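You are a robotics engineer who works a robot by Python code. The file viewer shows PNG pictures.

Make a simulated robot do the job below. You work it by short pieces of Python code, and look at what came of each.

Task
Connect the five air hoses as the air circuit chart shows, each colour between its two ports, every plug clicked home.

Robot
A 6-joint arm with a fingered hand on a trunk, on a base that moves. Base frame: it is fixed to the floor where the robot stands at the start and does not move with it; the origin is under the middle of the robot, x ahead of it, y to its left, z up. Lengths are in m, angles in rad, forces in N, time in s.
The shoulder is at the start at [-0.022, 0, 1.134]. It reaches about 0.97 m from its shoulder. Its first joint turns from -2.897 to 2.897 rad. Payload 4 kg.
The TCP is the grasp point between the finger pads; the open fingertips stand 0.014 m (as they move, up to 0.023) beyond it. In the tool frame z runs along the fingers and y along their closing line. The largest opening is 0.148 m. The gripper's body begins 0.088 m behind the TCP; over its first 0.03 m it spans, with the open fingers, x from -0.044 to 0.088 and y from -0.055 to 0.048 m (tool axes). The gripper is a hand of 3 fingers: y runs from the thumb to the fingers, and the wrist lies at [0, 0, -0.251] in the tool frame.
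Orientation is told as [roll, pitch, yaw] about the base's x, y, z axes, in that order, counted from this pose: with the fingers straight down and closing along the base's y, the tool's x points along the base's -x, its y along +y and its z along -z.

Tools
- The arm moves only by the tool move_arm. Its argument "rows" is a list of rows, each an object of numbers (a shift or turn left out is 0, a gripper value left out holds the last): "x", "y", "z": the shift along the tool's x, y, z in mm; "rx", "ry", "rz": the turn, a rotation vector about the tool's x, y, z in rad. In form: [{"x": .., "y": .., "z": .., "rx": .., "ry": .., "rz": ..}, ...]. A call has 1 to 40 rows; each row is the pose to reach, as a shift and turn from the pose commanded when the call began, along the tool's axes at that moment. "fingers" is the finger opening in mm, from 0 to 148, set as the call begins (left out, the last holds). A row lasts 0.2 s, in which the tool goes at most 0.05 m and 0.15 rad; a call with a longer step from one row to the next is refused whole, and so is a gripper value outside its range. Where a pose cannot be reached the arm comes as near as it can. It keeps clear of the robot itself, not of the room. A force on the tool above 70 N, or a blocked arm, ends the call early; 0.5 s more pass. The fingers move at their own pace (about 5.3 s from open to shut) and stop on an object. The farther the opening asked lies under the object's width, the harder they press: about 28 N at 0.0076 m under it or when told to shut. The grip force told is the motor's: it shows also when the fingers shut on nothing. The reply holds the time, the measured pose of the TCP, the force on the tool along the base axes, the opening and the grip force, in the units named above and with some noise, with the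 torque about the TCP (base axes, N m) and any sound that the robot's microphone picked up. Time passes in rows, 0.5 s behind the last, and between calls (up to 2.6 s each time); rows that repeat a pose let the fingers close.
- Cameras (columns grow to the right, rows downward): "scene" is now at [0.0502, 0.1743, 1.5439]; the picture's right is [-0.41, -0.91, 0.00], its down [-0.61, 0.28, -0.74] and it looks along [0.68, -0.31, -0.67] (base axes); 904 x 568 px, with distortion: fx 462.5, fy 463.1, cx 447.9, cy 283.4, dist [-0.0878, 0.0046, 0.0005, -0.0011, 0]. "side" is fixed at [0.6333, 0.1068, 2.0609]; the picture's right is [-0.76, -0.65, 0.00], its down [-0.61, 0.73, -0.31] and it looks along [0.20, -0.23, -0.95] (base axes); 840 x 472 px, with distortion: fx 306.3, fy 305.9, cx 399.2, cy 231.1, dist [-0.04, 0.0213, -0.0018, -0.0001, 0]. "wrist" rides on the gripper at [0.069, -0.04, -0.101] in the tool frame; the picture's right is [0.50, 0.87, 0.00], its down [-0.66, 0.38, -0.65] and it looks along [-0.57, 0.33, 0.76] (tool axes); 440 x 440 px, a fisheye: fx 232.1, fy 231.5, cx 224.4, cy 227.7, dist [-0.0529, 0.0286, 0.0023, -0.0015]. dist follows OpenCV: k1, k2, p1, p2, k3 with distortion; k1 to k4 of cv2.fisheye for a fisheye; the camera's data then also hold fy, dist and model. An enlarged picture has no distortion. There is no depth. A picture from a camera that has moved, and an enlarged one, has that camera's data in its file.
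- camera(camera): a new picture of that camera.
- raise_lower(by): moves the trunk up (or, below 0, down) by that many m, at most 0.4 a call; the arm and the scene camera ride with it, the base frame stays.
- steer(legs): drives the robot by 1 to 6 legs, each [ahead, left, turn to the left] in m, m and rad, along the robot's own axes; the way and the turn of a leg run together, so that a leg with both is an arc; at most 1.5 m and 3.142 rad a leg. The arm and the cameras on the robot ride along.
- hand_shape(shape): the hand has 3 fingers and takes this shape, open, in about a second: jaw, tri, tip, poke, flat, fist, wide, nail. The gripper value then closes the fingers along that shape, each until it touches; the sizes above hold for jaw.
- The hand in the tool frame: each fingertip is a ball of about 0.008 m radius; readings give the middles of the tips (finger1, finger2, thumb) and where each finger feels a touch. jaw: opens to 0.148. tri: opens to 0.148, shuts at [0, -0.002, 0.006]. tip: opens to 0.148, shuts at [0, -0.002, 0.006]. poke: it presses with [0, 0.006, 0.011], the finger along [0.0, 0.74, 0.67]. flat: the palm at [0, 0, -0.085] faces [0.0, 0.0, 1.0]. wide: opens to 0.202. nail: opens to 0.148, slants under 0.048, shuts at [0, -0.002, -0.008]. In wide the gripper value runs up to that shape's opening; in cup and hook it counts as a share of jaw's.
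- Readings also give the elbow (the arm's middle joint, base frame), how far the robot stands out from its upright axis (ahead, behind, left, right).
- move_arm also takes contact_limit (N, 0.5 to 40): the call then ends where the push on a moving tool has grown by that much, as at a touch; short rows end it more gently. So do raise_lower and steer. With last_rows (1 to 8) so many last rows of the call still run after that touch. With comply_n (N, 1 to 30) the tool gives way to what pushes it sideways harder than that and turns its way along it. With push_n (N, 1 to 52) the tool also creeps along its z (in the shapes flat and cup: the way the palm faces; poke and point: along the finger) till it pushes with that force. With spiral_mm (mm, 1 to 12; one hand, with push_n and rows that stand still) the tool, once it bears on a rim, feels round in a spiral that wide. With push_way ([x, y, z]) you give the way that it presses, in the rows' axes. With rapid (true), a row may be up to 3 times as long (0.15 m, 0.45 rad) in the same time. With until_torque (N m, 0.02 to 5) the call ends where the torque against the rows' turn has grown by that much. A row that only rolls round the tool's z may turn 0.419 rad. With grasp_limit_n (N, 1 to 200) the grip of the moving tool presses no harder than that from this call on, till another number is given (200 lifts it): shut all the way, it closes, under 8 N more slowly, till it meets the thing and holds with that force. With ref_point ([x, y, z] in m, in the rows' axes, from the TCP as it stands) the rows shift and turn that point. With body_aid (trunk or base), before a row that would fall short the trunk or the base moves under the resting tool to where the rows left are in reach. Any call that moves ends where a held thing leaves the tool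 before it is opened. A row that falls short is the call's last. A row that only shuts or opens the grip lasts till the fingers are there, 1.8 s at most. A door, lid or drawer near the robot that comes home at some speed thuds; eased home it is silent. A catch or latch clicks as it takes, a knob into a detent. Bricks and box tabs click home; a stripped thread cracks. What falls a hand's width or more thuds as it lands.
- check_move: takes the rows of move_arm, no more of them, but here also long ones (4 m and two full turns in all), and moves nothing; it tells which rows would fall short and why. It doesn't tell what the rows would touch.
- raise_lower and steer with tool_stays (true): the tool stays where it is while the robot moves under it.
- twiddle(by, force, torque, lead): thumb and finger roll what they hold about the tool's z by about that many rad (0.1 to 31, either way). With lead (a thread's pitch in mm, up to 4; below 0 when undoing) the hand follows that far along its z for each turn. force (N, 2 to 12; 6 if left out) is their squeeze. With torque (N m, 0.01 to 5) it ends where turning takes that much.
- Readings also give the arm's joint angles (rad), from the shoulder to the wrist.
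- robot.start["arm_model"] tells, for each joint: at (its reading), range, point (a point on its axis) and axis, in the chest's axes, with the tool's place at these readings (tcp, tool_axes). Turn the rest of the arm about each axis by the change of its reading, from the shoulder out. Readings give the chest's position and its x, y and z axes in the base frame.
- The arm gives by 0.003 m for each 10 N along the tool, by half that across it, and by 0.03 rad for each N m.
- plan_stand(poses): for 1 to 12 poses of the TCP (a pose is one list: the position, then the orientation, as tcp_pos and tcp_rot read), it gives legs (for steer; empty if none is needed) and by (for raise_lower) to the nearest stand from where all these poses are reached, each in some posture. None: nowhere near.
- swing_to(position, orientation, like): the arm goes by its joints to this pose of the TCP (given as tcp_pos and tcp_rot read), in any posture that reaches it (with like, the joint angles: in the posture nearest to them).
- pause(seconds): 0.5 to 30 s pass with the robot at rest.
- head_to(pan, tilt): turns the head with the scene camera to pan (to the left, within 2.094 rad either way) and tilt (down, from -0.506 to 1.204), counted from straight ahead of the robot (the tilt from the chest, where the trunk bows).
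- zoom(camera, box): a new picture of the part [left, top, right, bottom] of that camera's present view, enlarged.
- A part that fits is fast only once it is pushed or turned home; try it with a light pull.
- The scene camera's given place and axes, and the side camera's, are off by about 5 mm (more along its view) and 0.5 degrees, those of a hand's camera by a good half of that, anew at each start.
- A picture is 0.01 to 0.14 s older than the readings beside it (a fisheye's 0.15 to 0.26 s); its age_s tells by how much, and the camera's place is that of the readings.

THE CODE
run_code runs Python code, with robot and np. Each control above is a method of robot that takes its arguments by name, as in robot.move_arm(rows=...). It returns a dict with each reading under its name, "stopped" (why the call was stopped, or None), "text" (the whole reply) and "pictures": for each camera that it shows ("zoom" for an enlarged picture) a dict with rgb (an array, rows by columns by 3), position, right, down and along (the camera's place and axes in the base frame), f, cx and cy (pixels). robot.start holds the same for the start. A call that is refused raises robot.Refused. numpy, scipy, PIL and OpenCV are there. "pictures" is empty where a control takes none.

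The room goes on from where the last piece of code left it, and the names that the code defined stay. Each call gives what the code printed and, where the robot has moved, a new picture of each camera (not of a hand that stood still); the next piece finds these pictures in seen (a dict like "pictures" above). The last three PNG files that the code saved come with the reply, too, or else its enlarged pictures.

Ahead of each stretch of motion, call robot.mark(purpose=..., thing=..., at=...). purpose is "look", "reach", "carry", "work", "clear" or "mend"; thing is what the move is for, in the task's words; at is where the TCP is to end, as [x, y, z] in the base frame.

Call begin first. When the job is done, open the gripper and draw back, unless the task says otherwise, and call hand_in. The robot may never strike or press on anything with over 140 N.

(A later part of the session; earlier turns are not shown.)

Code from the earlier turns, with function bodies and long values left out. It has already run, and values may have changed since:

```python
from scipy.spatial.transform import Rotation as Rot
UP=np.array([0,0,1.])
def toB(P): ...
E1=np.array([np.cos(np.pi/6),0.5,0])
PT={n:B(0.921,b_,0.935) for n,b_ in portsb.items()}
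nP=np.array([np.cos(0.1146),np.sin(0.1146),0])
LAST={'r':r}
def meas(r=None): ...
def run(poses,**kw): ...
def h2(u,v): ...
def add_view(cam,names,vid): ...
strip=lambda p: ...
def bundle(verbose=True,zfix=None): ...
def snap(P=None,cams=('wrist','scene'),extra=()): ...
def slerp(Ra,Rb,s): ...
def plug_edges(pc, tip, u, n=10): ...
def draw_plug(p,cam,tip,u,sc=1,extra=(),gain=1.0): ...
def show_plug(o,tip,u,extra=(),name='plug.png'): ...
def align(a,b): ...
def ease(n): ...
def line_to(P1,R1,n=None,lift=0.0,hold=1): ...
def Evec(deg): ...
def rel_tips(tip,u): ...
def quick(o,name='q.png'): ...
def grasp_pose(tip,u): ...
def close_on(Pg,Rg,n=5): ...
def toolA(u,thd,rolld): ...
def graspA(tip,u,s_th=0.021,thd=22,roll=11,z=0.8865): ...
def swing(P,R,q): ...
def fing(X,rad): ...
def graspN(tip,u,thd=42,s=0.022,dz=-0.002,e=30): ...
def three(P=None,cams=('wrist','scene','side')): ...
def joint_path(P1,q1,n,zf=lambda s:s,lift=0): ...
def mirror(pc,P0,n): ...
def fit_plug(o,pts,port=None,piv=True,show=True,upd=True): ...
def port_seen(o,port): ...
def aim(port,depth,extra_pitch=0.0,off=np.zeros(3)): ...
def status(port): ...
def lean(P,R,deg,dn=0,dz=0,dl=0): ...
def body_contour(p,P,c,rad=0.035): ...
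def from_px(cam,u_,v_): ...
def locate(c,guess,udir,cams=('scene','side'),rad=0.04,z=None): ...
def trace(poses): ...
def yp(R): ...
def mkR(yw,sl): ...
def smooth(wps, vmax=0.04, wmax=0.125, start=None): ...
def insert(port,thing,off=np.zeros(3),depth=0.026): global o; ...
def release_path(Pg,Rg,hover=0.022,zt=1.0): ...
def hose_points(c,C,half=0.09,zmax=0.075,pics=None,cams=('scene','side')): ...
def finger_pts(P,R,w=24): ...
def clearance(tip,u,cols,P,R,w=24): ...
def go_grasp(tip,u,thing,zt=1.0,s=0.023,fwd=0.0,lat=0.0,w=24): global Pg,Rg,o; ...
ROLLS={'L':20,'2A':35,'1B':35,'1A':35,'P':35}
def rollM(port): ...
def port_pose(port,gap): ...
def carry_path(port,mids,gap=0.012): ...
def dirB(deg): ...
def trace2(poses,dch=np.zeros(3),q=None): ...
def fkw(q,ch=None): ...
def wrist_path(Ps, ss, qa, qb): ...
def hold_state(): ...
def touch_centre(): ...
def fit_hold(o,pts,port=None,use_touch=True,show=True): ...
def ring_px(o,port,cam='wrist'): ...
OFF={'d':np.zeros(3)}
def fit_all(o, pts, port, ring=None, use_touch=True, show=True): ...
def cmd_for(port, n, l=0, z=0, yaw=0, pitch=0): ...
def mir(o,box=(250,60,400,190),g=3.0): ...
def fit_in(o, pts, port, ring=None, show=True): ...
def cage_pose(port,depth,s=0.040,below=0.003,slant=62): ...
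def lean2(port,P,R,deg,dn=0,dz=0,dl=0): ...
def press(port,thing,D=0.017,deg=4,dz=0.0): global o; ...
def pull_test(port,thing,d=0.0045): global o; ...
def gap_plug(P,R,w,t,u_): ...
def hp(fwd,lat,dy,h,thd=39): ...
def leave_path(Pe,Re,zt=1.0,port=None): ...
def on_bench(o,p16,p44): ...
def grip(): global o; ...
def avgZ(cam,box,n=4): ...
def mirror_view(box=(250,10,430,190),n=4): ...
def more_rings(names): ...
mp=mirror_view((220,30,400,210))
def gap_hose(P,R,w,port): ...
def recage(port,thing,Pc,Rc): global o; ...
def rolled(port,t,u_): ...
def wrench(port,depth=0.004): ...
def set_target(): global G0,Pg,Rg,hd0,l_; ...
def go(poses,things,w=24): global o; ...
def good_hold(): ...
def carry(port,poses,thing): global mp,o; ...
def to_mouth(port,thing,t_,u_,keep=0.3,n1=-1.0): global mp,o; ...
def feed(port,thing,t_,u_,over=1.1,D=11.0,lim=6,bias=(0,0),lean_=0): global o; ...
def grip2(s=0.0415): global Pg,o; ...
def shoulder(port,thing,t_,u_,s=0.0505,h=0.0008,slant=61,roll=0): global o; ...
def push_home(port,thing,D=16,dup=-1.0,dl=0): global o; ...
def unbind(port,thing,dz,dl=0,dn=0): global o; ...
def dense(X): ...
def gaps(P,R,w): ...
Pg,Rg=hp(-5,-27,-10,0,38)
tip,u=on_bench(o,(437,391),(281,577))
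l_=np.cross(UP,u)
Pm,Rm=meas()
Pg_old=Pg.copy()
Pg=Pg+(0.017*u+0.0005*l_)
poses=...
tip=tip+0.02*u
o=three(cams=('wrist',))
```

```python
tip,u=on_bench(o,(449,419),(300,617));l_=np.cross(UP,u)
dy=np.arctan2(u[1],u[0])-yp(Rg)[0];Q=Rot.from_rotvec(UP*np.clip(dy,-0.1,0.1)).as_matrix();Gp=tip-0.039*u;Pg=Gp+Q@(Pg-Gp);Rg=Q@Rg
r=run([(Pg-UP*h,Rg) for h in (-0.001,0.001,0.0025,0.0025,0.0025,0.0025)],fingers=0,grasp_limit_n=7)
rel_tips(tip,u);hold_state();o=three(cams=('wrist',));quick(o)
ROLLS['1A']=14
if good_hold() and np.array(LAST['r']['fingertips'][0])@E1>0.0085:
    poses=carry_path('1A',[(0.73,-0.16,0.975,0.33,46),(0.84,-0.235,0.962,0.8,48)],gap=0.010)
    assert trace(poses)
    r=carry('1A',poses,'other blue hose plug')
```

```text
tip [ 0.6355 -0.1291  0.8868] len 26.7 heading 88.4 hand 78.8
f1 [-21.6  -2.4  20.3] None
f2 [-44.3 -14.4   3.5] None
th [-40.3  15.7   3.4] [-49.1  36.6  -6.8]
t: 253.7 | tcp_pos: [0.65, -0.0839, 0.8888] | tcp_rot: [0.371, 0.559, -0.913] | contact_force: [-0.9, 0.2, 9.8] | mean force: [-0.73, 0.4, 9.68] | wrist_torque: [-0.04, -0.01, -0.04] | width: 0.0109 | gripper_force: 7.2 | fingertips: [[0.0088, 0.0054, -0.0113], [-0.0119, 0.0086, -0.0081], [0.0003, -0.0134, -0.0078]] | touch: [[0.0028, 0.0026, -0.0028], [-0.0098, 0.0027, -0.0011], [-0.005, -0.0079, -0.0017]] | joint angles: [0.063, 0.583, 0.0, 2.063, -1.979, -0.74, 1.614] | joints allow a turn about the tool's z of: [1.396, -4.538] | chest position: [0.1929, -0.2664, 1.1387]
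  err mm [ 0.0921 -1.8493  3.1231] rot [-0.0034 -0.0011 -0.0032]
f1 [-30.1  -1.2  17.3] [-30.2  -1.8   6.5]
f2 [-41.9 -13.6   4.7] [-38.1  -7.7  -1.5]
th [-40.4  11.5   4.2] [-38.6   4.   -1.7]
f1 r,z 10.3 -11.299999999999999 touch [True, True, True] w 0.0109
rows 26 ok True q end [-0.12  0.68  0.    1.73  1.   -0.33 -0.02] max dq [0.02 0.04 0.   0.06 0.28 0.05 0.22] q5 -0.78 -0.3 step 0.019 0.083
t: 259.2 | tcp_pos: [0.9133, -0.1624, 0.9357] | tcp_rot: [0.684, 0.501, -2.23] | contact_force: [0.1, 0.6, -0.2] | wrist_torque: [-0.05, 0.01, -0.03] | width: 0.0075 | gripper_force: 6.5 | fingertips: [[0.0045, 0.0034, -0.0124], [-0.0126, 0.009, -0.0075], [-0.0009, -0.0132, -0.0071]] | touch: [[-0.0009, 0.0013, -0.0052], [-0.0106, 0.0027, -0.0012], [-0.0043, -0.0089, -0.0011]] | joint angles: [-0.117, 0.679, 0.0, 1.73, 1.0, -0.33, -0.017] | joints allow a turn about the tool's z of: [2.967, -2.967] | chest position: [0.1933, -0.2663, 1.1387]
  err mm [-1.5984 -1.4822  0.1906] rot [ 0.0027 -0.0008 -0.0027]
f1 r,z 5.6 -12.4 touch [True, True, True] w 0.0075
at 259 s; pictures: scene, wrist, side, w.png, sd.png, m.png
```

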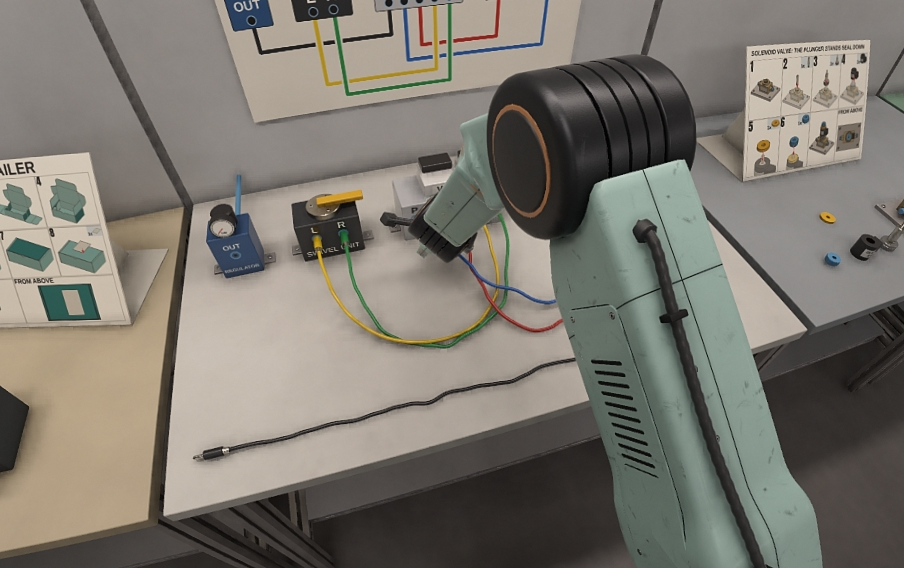

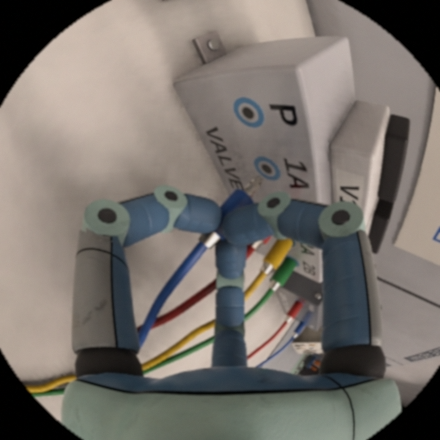

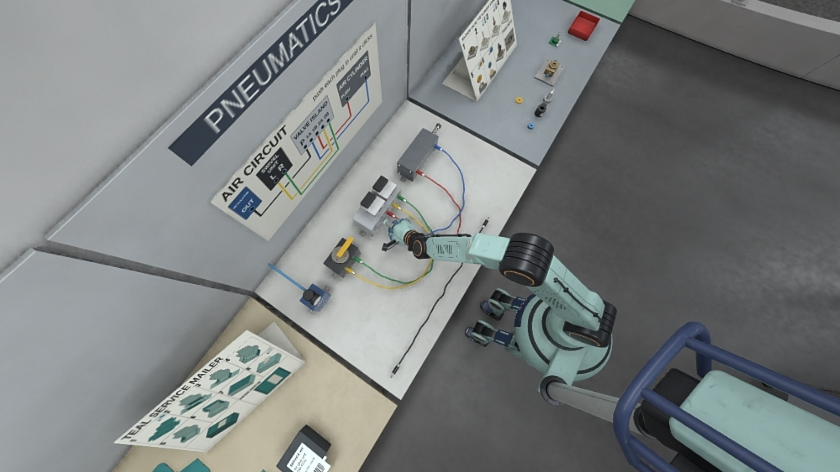

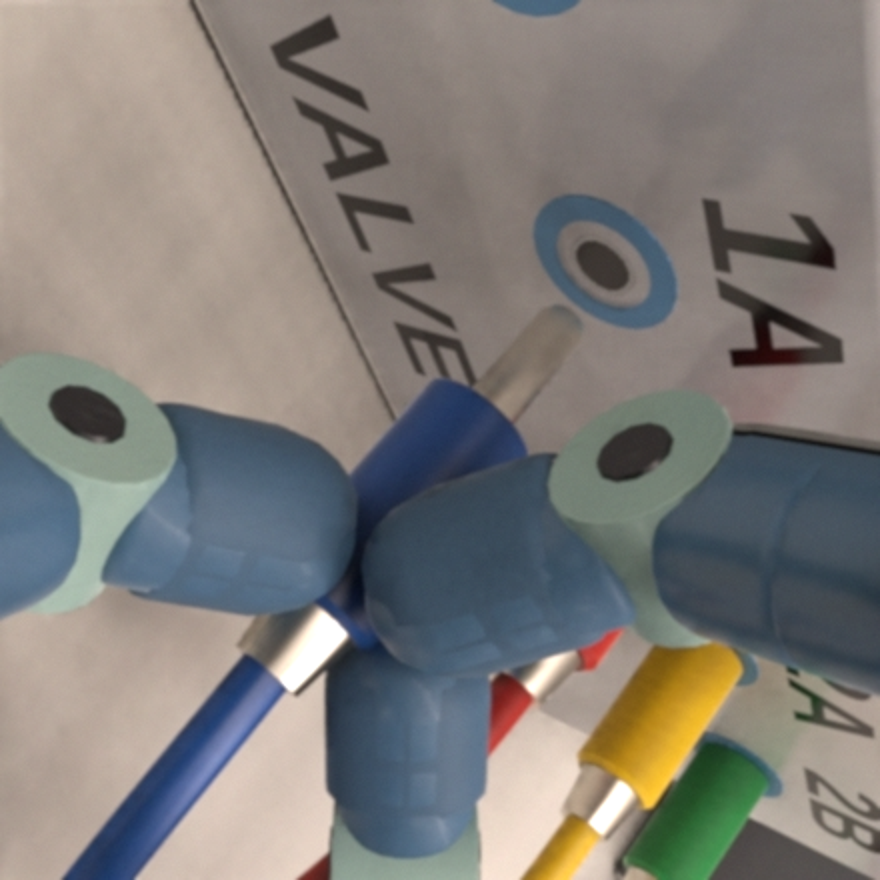

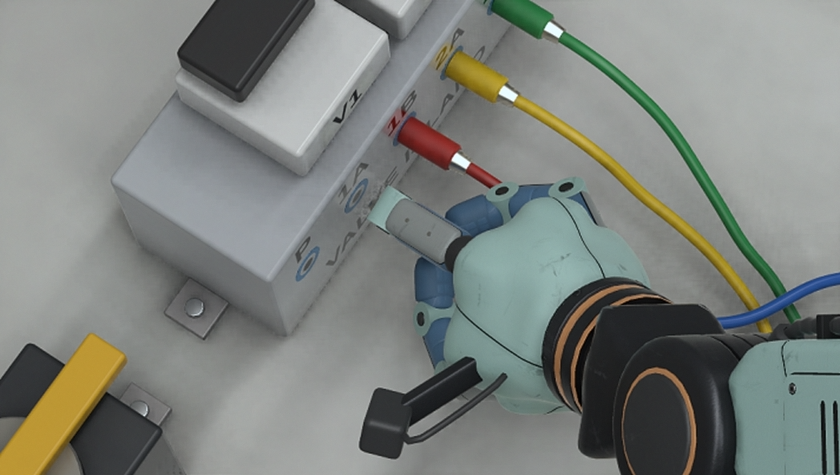

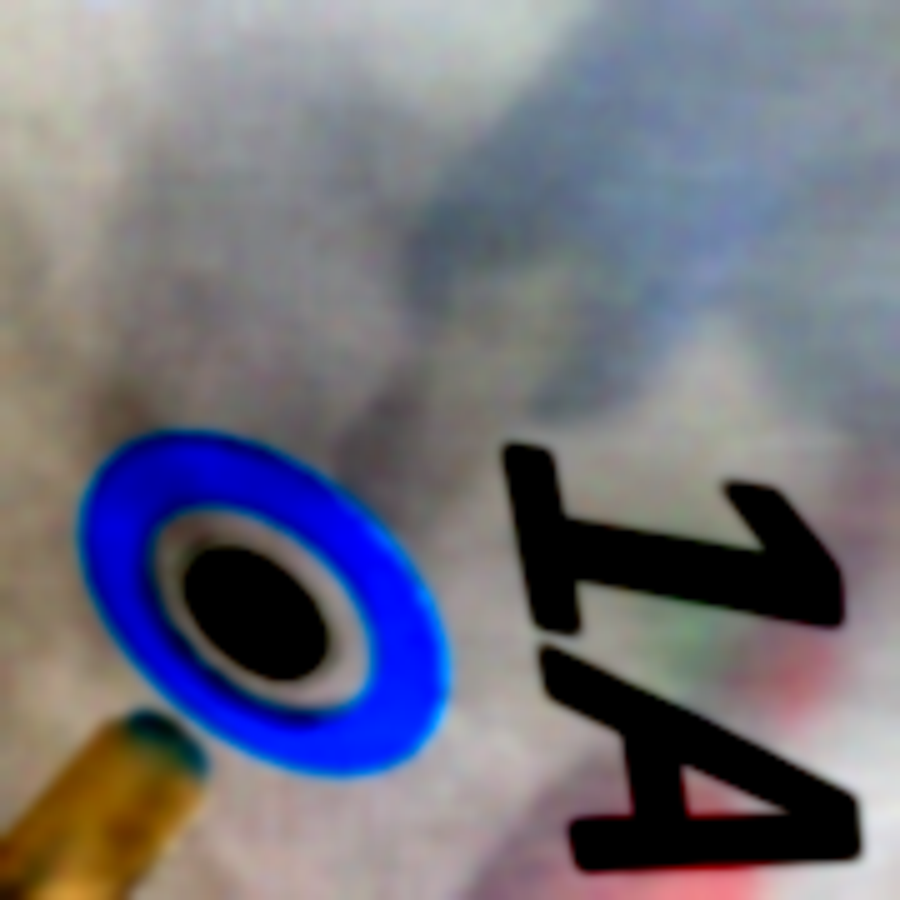

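```python
xr=more_rings(['P'])
t_,u_=fit_all(o,{'wrist':{0:(567,318),52:(268,670)},'mirror':{16:mp(525,318)}},'1A',xr=xr,show=False)
assert np.linalg.norm(t_-PT['1A'])<0.016
to_mouth('1A','other blue hose plug',t_,u_)
```

```text
cost 14.1 sd [ 0.3  0.4  0.4 14.4 13.   0.4  0.3  0.4] ring [603. 264.] hand off [ 1.4  1.9 -2.7] | tool [19.7 12.8 22.9] from z 48.8 az 26.7
tip-port (n,l,z) mm [-8.4 -0.6  0.5] yaw,pitch deg [2.9 3.6]
f1 [-36.6   5.7  13.8] [-36.2   2.6   5.1]
f2 [-43.   -9.9   5.7] [-39.6  -5.1  -1.3]
th [-42.4  14.2  -1.3] [-39.3   7.6  -4.8]
rows 3 ok True q end [-0.13  0.7   0.    1.66  1.34 -0.31 -0.34] max dq [0.01 0.01 0.   0.02 0.12 0.01 0.11] q5 -0.32 -0.31 step 0.003 0.019
t: 260.1 | tcp_pos: [0.9205, -0.1586, 0.9351] | tcp_rot: [0.651, 0.462, -2.277] | contact_force: [-0.9, 0.3, 0.1] | wrist_torque: [-0.02, 0.02, 0.05] | width: 0.0075 | gripper_force: 6.1 | fingertips: [[0.0045, 0.0034, -0.0124], [-0.0126, 0.009, -0.0075], [-0.0009, -0.0132, -0.0071]] | touch: [[-0.0017, 0.0013, -0.0054], [-0.0111, 0.0028, -0.001], [-0.0047, -0.0089, -0.0013]] | joint angles: [-0.127, 0.696, 0.0, 1.658, 1.351, -0.311, -0.353] | joints allow a turn about the tool's z of: [3.316, -2.618] | chest position: [0.1925, -0.2663, 1.1378]
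  err mm [-1.4916 -0.3036 -1.2951] rot [-0.0039  0.0031  0.0007]
f1 r,z 5.6 -12.4 touch [True, True, True] w 0.0075
at 260 s; pictures: scene, wrist, side, w.png, sd.png, m.png
```

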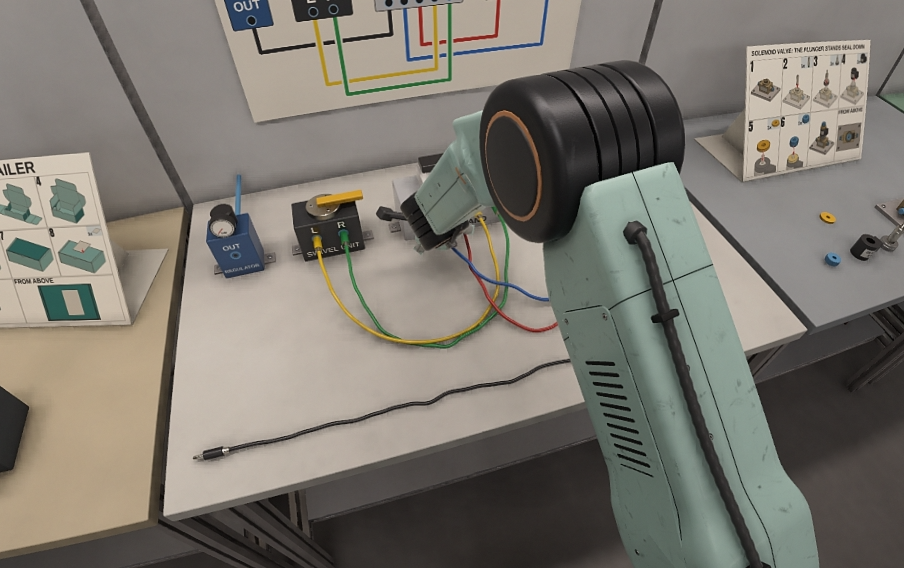

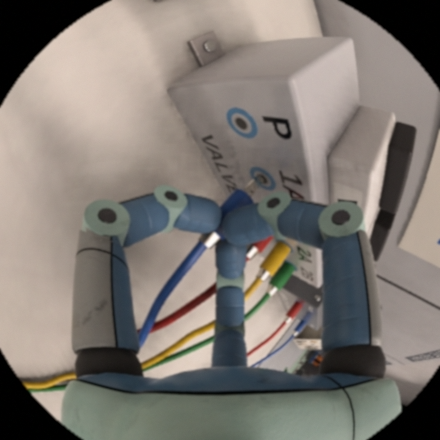

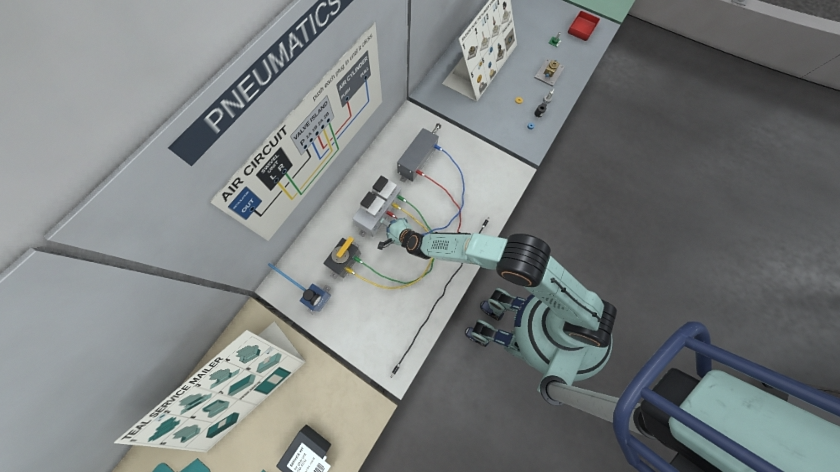

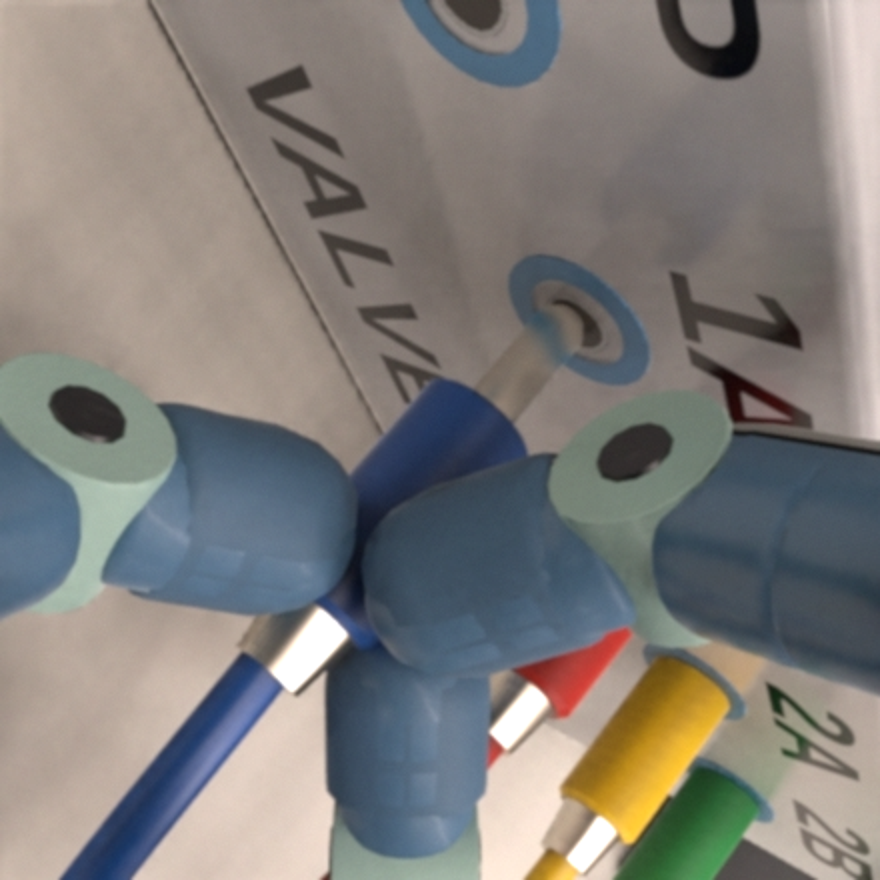

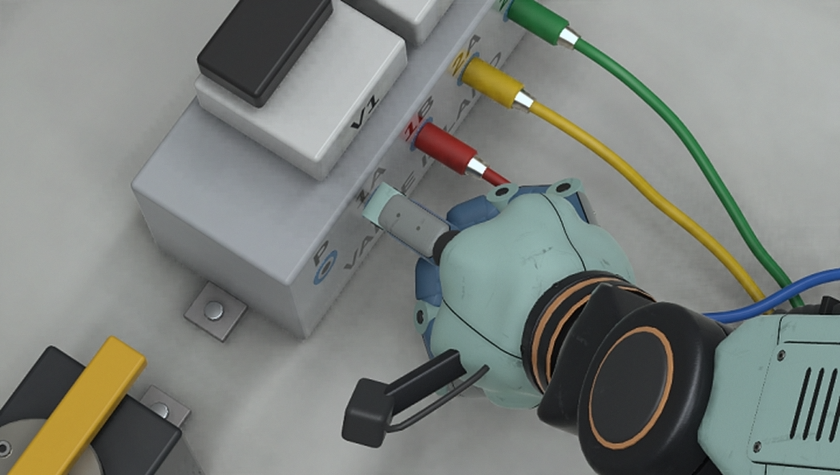

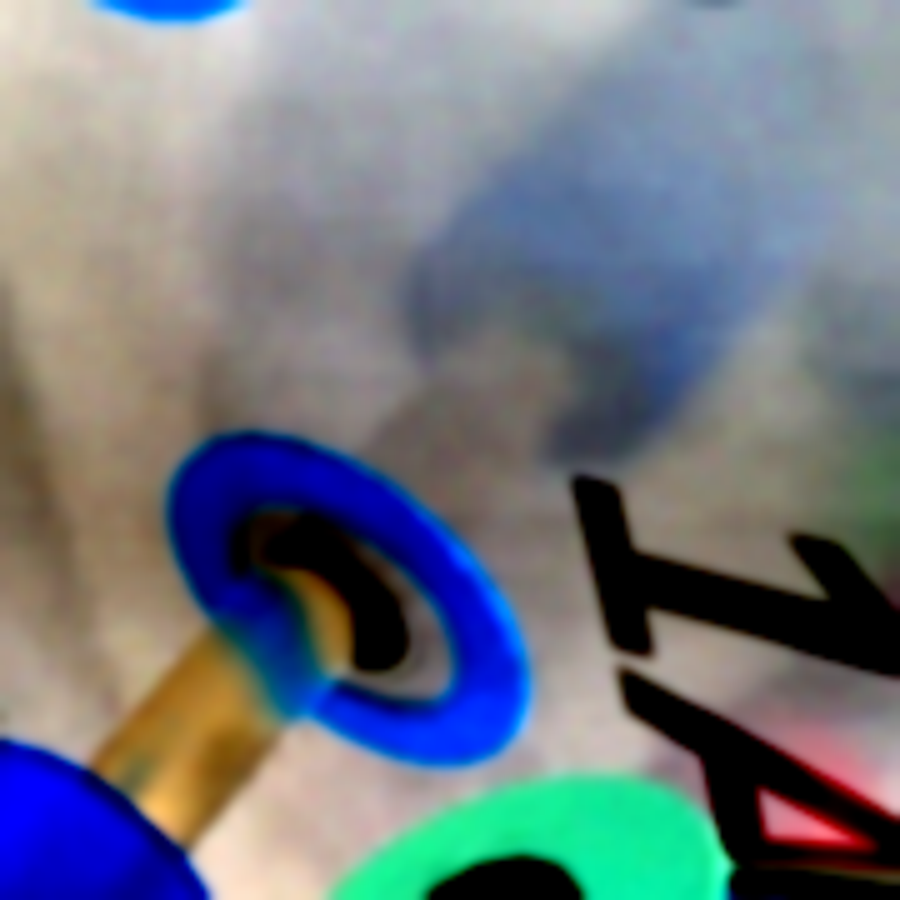

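```python
xr=more_rings(['P'])
t_,u_=fit_all(o,{'wrist':{0:(568,318),52:(268,670)},'mirror':{16:mp(526,358)}},'1A',ring=mp(342,604),xr=xr,show=False)
if np.linalg.norm(np.cross(t_-PT['1A'],nP))<0.0025: r=feed('1A','other blue hose plug',t_,u_,lean_=2)
```

```text
cost 2.3 sd [ 0.3  0.4  0.4 15.1 13.5  0.4  0.4  0.4] ring [577. 322.] hand off [ 1.5  0.5 -0.8] | tool [20.1 11.7 23.6] from z 49.2 az 26.1
tip-port (n,l,z) mm [-0.5  0.8 -0.7] yaw,pitch deg [1.6 1.1]
f1 [-36.9   5.1  14.9] [-37.2   1.6   6. ]
f2 [-43.5 -10.4   6.9] [-40.3  -6.1  -0.4]
th [-42.6  13.7  -0.2] [-40.    6.8  -3.7]
t: 261.8 | tcp_pos: [0.9322, -0.1585, 0.9361] | tcp_rot: [0.657, 0.477, -2.296] | contact_force: [-4.8, -0.3, 0.3] | wrist_torque: [0.0, 0.04, -0.01] | width: 0.0072 | gripper_force: 9.3 | fingertips: [[0.0045, 0.0034, -0.0124], [-0.0126, 0.009, -0.0075], [-0.0009, -0.0132, -0.0071]] | touch: [[-0.001, 0.001, -0.0058], [-0.0116, 0.0032, -0.0011], [-0.0053, -0.0093, -0.0002]] | joint angles: [-0.133, 0.717, 0.0, 1.618, 1.396, -0.325, -0.375] | joints allow a turn about the tool's z of: [3.316, -2.618] | chest position: [0.192, -0.2663, 1.1378]
  err mm [-1.333  -1.6324 -1.7485] rot [ 0.0017  0.004  -0.0014]
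f1 r,z 5.6 -12.4 touch [True, True, True] w 0.0072
nominal tip-port [ 9.7 -1.6  1.6] force n,l,z [-4.8  0.3  0.3]
at 262 s; pictures: scene, wrist, side, w.png, sd.png
```

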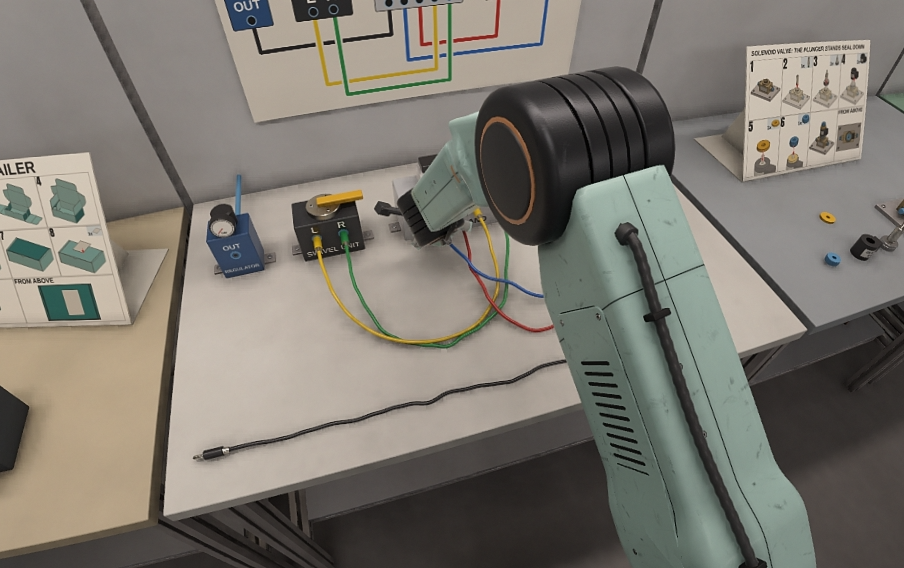

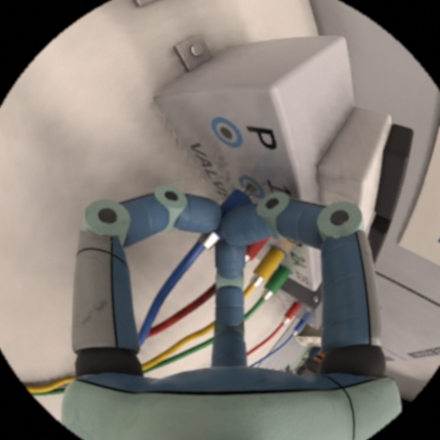

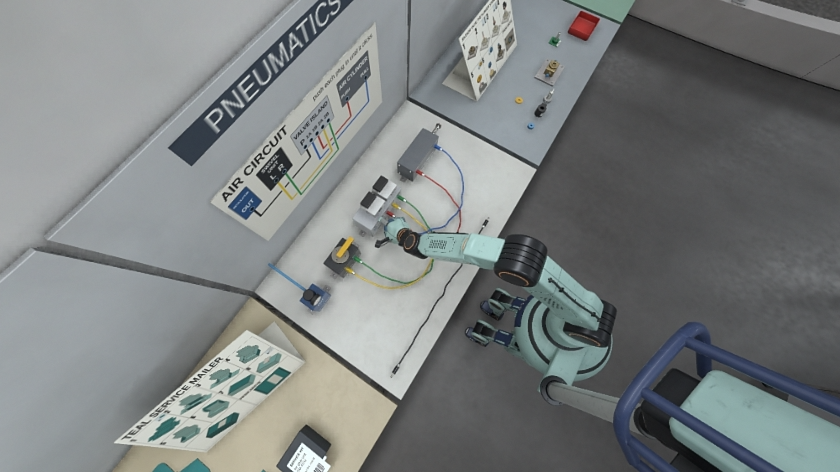

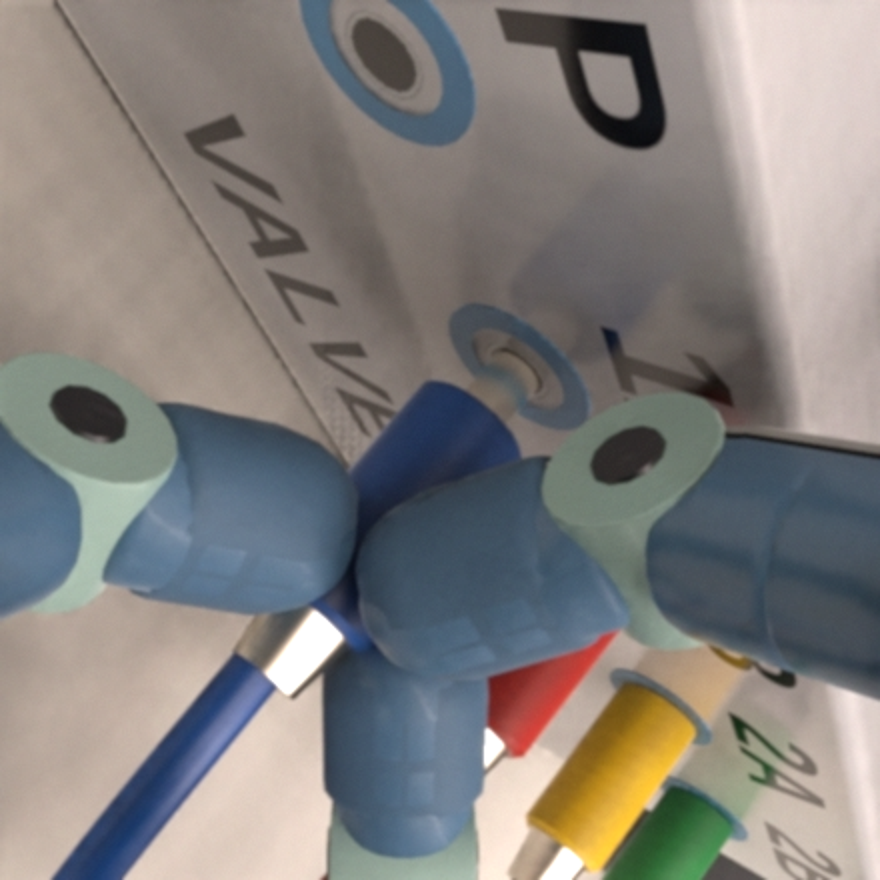

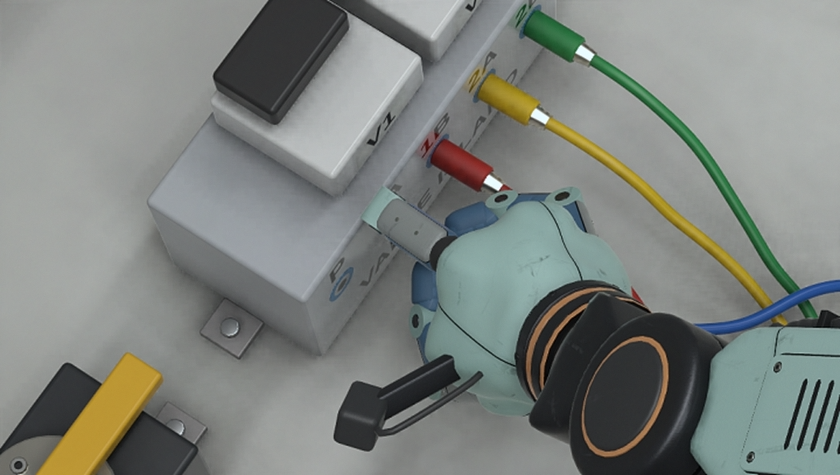

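```python
xr=more_rings(['P'])
t_,u_=fit_in(o,{'wrist':{16:(471,423),52:(263,674)}},'1A',ring=(515,369),xr=xr,show=False)
assert OFF['depth']>0.0065
shoulder('1A','other blue hose plug',t_,u_,h=0.001,slant=60,roll=29)
```

```text
cost 3.0 depth mm 7.5 yaw,pitch [0.3 0.8] hand off [-1.   1.4 -0.9] from z 48.2 az 25.7
f1 [-36.    4.7  14.8] [-36.1   1.9   6.3]
f2 [-42.4 -10.8   6.6] [-39.3  -7.   -0.6]
th [-41.5  13.3  -0.4] [-38.5   6.2  -5.2]
shift n,l,up [-10.1  -0.8  -0.5]
rows 5 ok True q end [-0.16  0.77  0.    1.81  0.62 -0.74  0.18] max dq [0.01 0.02 0.   0.06 0.27 0.14 0.2 ] q5 -0.74 -0.34 step 0.004 0.122
t: 263.7 | tcp_pos: [0.9225, -0.1597, 0.9368] | tcp_rot: [1.073, 0.423, -1.95] | contact_force: [0.8, 0.3, 0.0] | wrist_torque: [0.01, -0.01, -0.01] | width: 0.0188 | gripper_force: 0.1 | fingertips: [[0.0142, 0.0073, -0.008], [-0.0161, 0.0092, -0.0071], [-0.0002, -0.0177, -0.008]] | joint angles: [-0.159, 0.766, 0.0, 1.808, 0.618, -0.742, 0.173] | joints allow a turn about the tool's z of: [2.793, -3.142] | chest position: [0.1924, -0.2664, 1.1378]
  err mm [-0.9804 -0.8132 -1.0129] rot [-0.0026  0.0024 -0.0014]
t: 265.6 | tcp_pos: [0.9218, -0.1593, 0.9373] | tcp_rot: [1.073, 0.422, -1.953] | contact_force: [-2.2, 0.8, 0.0] | mean force: [-1.32, 0.48, 0.77] | wrist_torque: [0.01, -0.02, -0.03] | width: 0.0058 | gripper_force: 10.0 | fingertips: [[0.0072, 0.0038, -0.0086], [-0.0111, 0.0066, -0.0073], [0.0005, -0.0128, -0.0086]] | touch: [[0.0018, 0.0021, -0.0021], [-0.0078, 0.0008, 0.0], [-0.0036, -0.0071, -0.0006]] | joint angles: [-0.161, 0.764, 0.0, 1.81, 0.621, -0.744, 0.173] | joints allow a turn about the tool's z of: [2.793, -3.142] | chest position: [0.1922, -0.2661, 1.1378]
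  err mm [-1.6279 -0.3329 -0.5129] rot [-0.0036  0.0028 -0.0044]
nominal tip-port [-2.7  4.8 10.2] force n,l,z [-1.3  0.6  0.8]
 rolled f1 [-45.4   0.9  14.9] [-42.7  -0.4   6.9]
 rolled f2 [-51.8 -10.7   1.8] [-45.5  -4.1  -1.9]
 rolled th [-52.7  11.9   2.7] [-46.2   4.8  -1.9]
at 266 s; pictures: scene, wrist, side, w.png, sd.png
```

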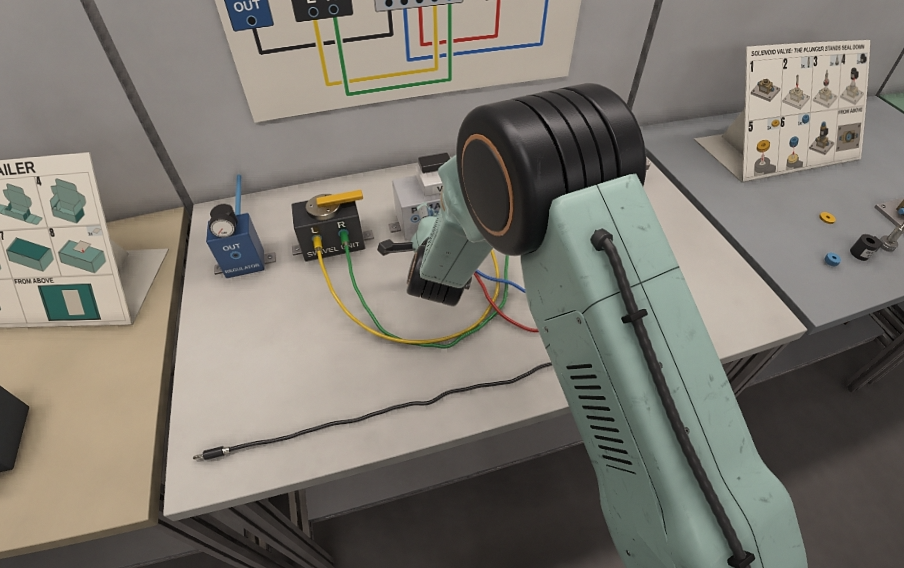

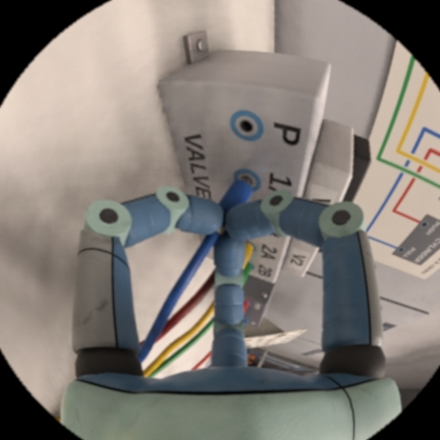

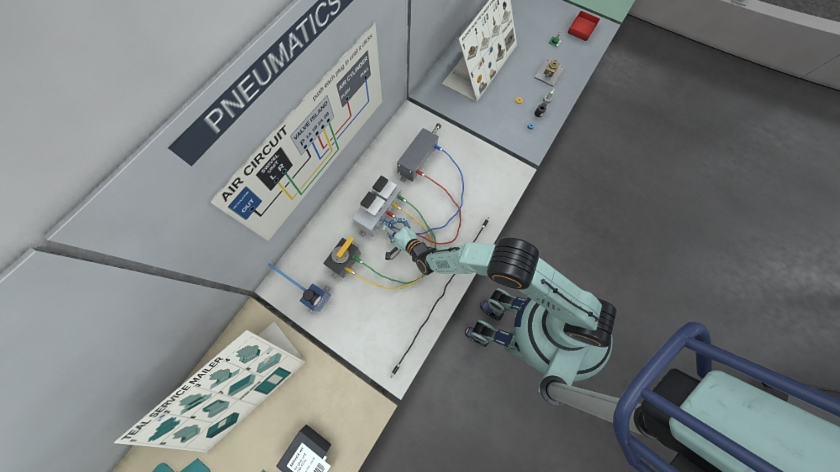

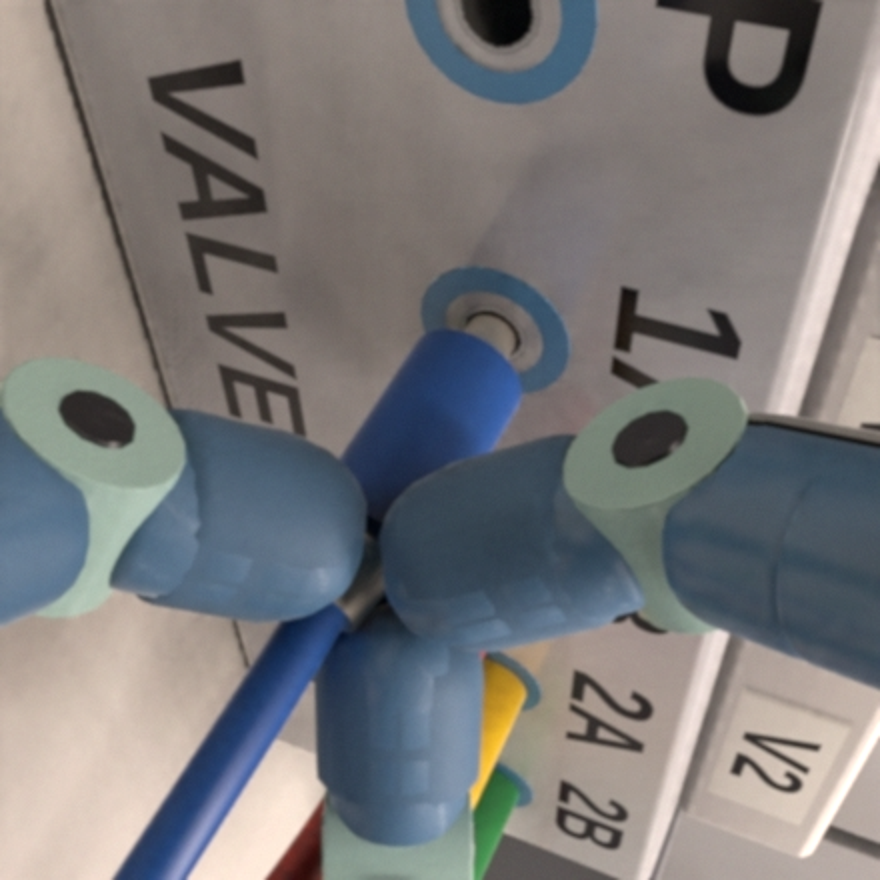

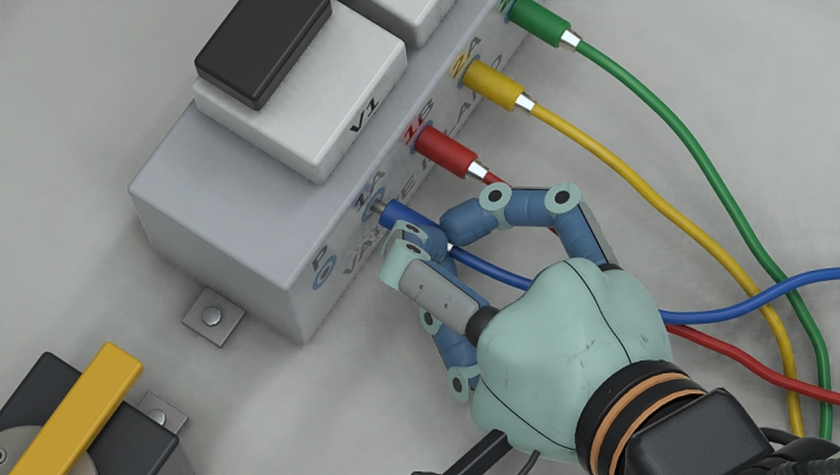

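```python
ok=push_home('1A','other blue hose plug',dup=0)
print(ok)
```

```text
t: 266.9 | tcp_pos: [0.9296, -0.1596, 0.9381] | tcp_rot: [1.068, 0.42, -1.956] | contact_force: [-19.8, 0.5, 3.3] | wrist_torque: [-0.02, 0.07, -0.07] | width: 0.0083 | gripper_force: 10.0 | fingertips: [[0.0051, 0.0033, -0.0108], [-0.0112, 0.0065, -0.0079], [-0.0004, -0.0127, -0.0071]] | touch: [[0.0007, 0.0003, -0.0039], [-0.0079, 0.0007, -0.0015], [-0.003, -0.0083, -0.0017]] | joint angles: [-0.159, 0.778, 0.0, 1.77, 0.641, -0.716, 0.145] | joints allow a turn about the tool's z of: [2.793, -3.142] | chest position: [0.1896, -0.2655, 1.1382] | heard: snap
  err mm [-9.9186 -1.4864  0.6461] rot [-0.0037  0.0078 -0.0053]
nominal tip-port [ 5.1  3.5 10.9] force n,l,z [-19.6   2.8   3.3]
 rolled f1 [-49.3  -1.1  14.5] [-46.   -0.7   6.4]
 rolled f2 [-53.1 -12.    2.3] [-47.6  -5.4  -1. ]
 rolled th [-52.6  10.    1.6] [-47.9   4.9  -1.2]
moment about the pin (n,l,z) [-0.02  0.1  -0.13]
SNAP True
t: 267.7 | tcp_pos: [0.9267, -0.1596, 0.9359] | tcp_rot: [1.075, 0.424, -1.951] | contact_force: [4.3, 3.1, 1.7] | wrist_torque: [0.0, -0.01, -0.03] | width: 0.0036 | gripper_force: 9.8 | fingertips: [[0.0046, 0.0022, -0.0111], [-0.0088, 0.0066, -0.0066], [0.0, -0.0121, -0.0073]] | touch: [[-0.0011, 0.0001, -0.0057], [-0.0077, 0.0015, -0.0012], [-0.0033, -0.0076, -0.0019]] | joint angles: [-0.157, 0.771, 0.0, 1.794, 0.62, -0.737, 0.169] | joints allow a turn about the tool's z of: [2.793, -3.142] | chest position: [0.193, -0.2645, 1.1387]
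  err mm [ 1.6137 -1.2056 -1.5539] rot [-0.0024  0.0004 -0.0032]
nominal tip-port [2.1 3.9 8.9] force n,l,z [4.6 2.6 1.7]
True
at 268 s; pictures: scene, wrist, side, w.png, sd.png
```

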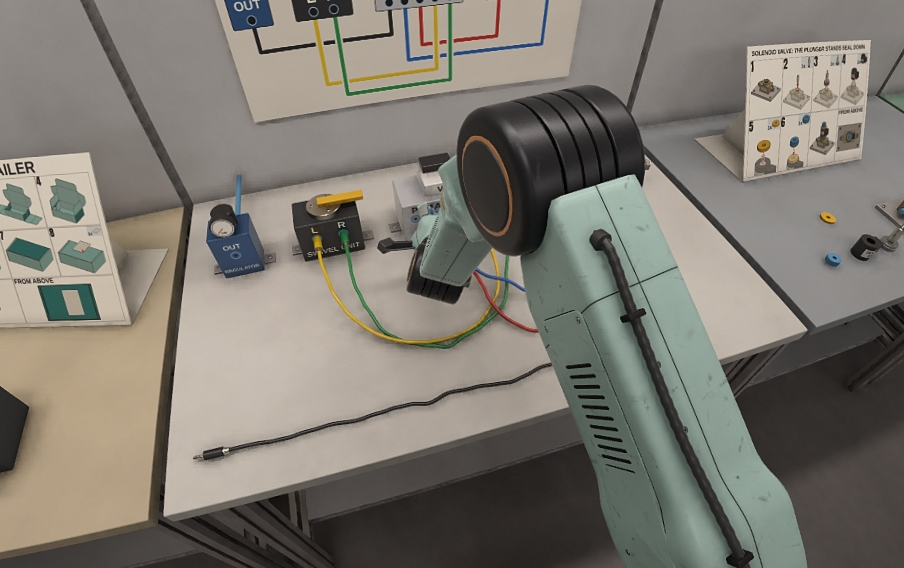

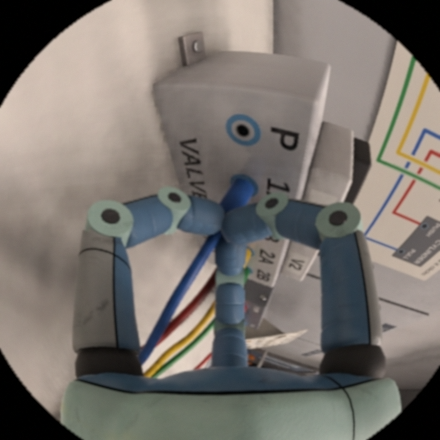

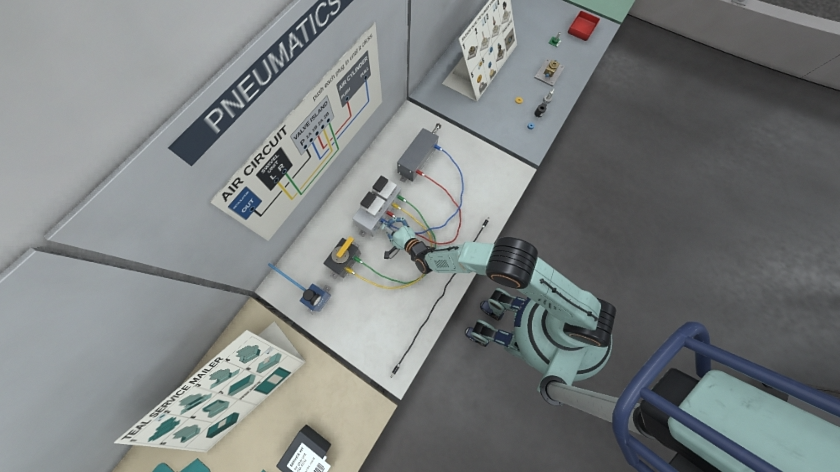

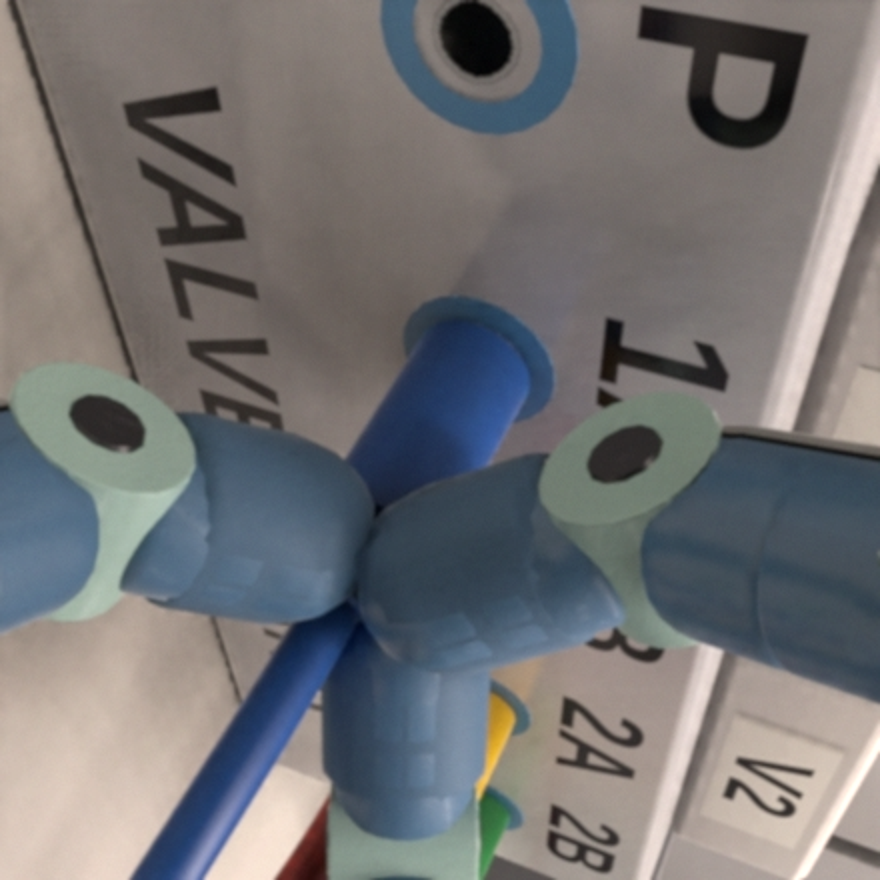

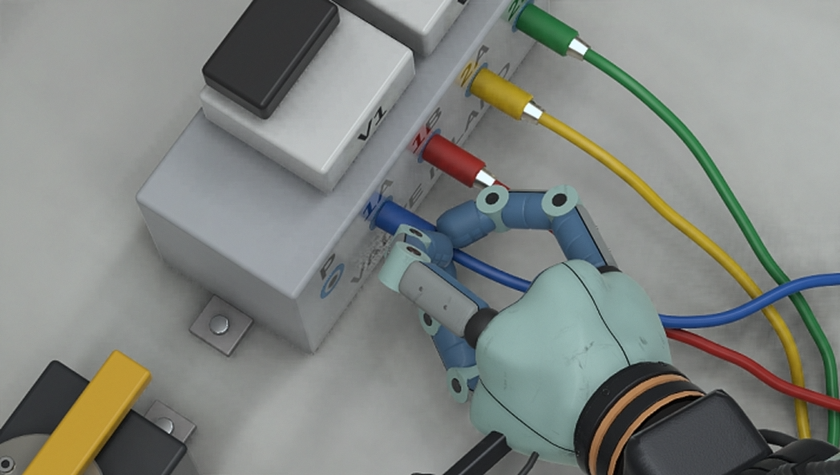

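```python
import inspect
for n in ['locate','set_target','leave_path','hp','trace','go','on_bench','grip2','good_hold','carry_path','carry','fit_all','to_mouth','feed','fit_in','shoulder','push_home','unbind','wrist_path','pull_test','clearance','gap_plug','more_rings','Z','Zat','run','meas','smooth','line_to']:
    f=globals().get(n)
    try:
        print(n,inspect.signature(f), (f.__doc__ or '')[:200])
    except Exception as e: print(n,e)
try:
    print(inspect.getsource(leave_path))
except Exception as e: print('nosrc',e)
print(ROLLS, {k:toB(v).round(4) for k,v in PT.items()})
tip,u=locate('k',from_px('scene',212,454),dirB(90))
print(toB(tip),u)
```

```text
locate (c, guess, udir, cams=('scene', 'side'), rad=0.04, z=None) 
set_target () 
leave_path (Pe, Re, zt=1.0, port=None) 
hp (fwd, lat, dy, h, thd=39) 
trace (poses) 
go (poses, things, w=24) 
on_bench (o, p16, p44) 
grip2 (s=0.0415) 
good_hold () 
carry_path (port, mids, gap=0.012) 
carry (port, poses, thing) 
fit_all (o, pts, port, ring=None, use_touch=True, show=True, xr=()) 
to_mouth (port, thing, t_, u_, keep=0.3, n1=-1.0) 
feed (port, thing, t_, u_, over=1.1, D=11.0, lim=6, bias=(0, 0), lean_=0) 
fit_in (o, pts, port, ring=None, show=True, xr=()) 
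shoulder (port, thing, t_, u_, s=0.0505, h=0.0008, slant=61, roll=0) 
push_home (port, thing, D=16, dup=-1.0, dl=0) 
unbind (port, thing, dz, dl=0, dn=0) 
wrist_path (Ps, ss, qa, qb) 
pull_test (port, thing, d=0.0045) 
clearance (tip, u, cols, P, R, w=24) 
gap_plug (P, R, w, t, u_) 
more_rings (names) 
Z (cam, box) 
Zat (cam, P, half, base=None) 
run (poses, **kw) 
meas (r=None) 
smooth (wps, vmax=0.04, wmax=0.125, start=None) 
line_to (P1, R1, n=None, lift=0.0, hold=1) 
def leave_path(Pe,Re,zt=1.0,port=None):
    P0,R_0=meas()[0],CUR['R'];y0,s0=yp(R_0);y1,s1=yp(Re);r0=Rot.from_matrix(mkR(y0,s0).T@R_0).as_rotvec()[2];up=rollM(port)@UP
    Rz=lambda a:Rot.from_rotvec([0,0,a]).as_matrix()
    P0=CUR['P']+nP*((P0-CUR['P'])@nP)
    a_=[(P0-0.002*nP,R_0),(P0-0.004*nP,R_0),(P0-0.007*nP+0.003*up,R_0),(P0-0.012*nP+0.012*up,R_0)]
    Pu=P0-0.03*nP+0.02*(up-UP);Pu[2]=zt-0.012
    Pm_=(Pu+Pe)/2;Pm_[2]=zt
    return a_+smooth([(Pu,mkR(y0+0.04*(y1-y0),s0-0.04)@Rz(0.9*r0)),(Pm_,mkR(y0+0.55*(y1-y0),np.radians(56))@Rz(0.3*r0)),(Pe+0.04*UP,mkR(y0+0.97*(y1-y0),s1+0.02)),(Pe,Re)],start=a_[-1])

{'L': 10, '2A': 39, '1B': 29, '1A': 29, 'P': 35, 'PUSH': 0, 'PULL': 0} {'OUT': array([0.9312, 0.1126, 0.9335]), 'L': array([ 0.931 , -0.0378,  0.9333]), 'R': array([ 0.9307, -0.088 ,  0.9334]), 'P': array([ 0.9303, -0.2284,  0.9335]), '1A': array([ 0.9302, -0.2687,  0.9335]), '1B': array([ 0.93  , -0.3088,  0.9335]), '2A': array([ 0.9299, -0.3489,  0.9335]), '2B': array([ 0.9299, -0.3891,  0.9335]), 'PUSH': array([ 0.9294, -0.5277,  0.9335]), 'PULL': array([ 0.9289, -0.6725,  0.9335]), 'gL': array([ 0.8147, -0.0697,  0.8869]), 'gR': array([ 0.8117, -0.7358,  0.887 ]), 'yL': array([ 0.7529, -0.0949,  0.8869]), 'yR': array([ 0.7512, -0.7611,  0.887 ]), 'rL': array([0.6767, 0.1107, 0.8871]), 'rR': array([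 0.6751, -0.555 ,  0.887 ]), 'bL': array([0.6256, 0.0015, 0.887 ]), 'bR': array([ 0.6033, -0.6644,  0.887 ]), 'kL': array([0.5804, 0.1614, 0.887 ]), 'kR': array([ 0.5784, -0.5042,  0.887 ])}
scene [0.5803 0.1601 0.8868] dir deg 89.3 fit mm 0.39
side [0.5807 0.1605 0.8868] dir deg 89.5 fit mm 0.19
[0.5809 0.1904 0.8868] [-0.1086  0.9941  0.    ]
at 268 s; pictures: loc.png
```

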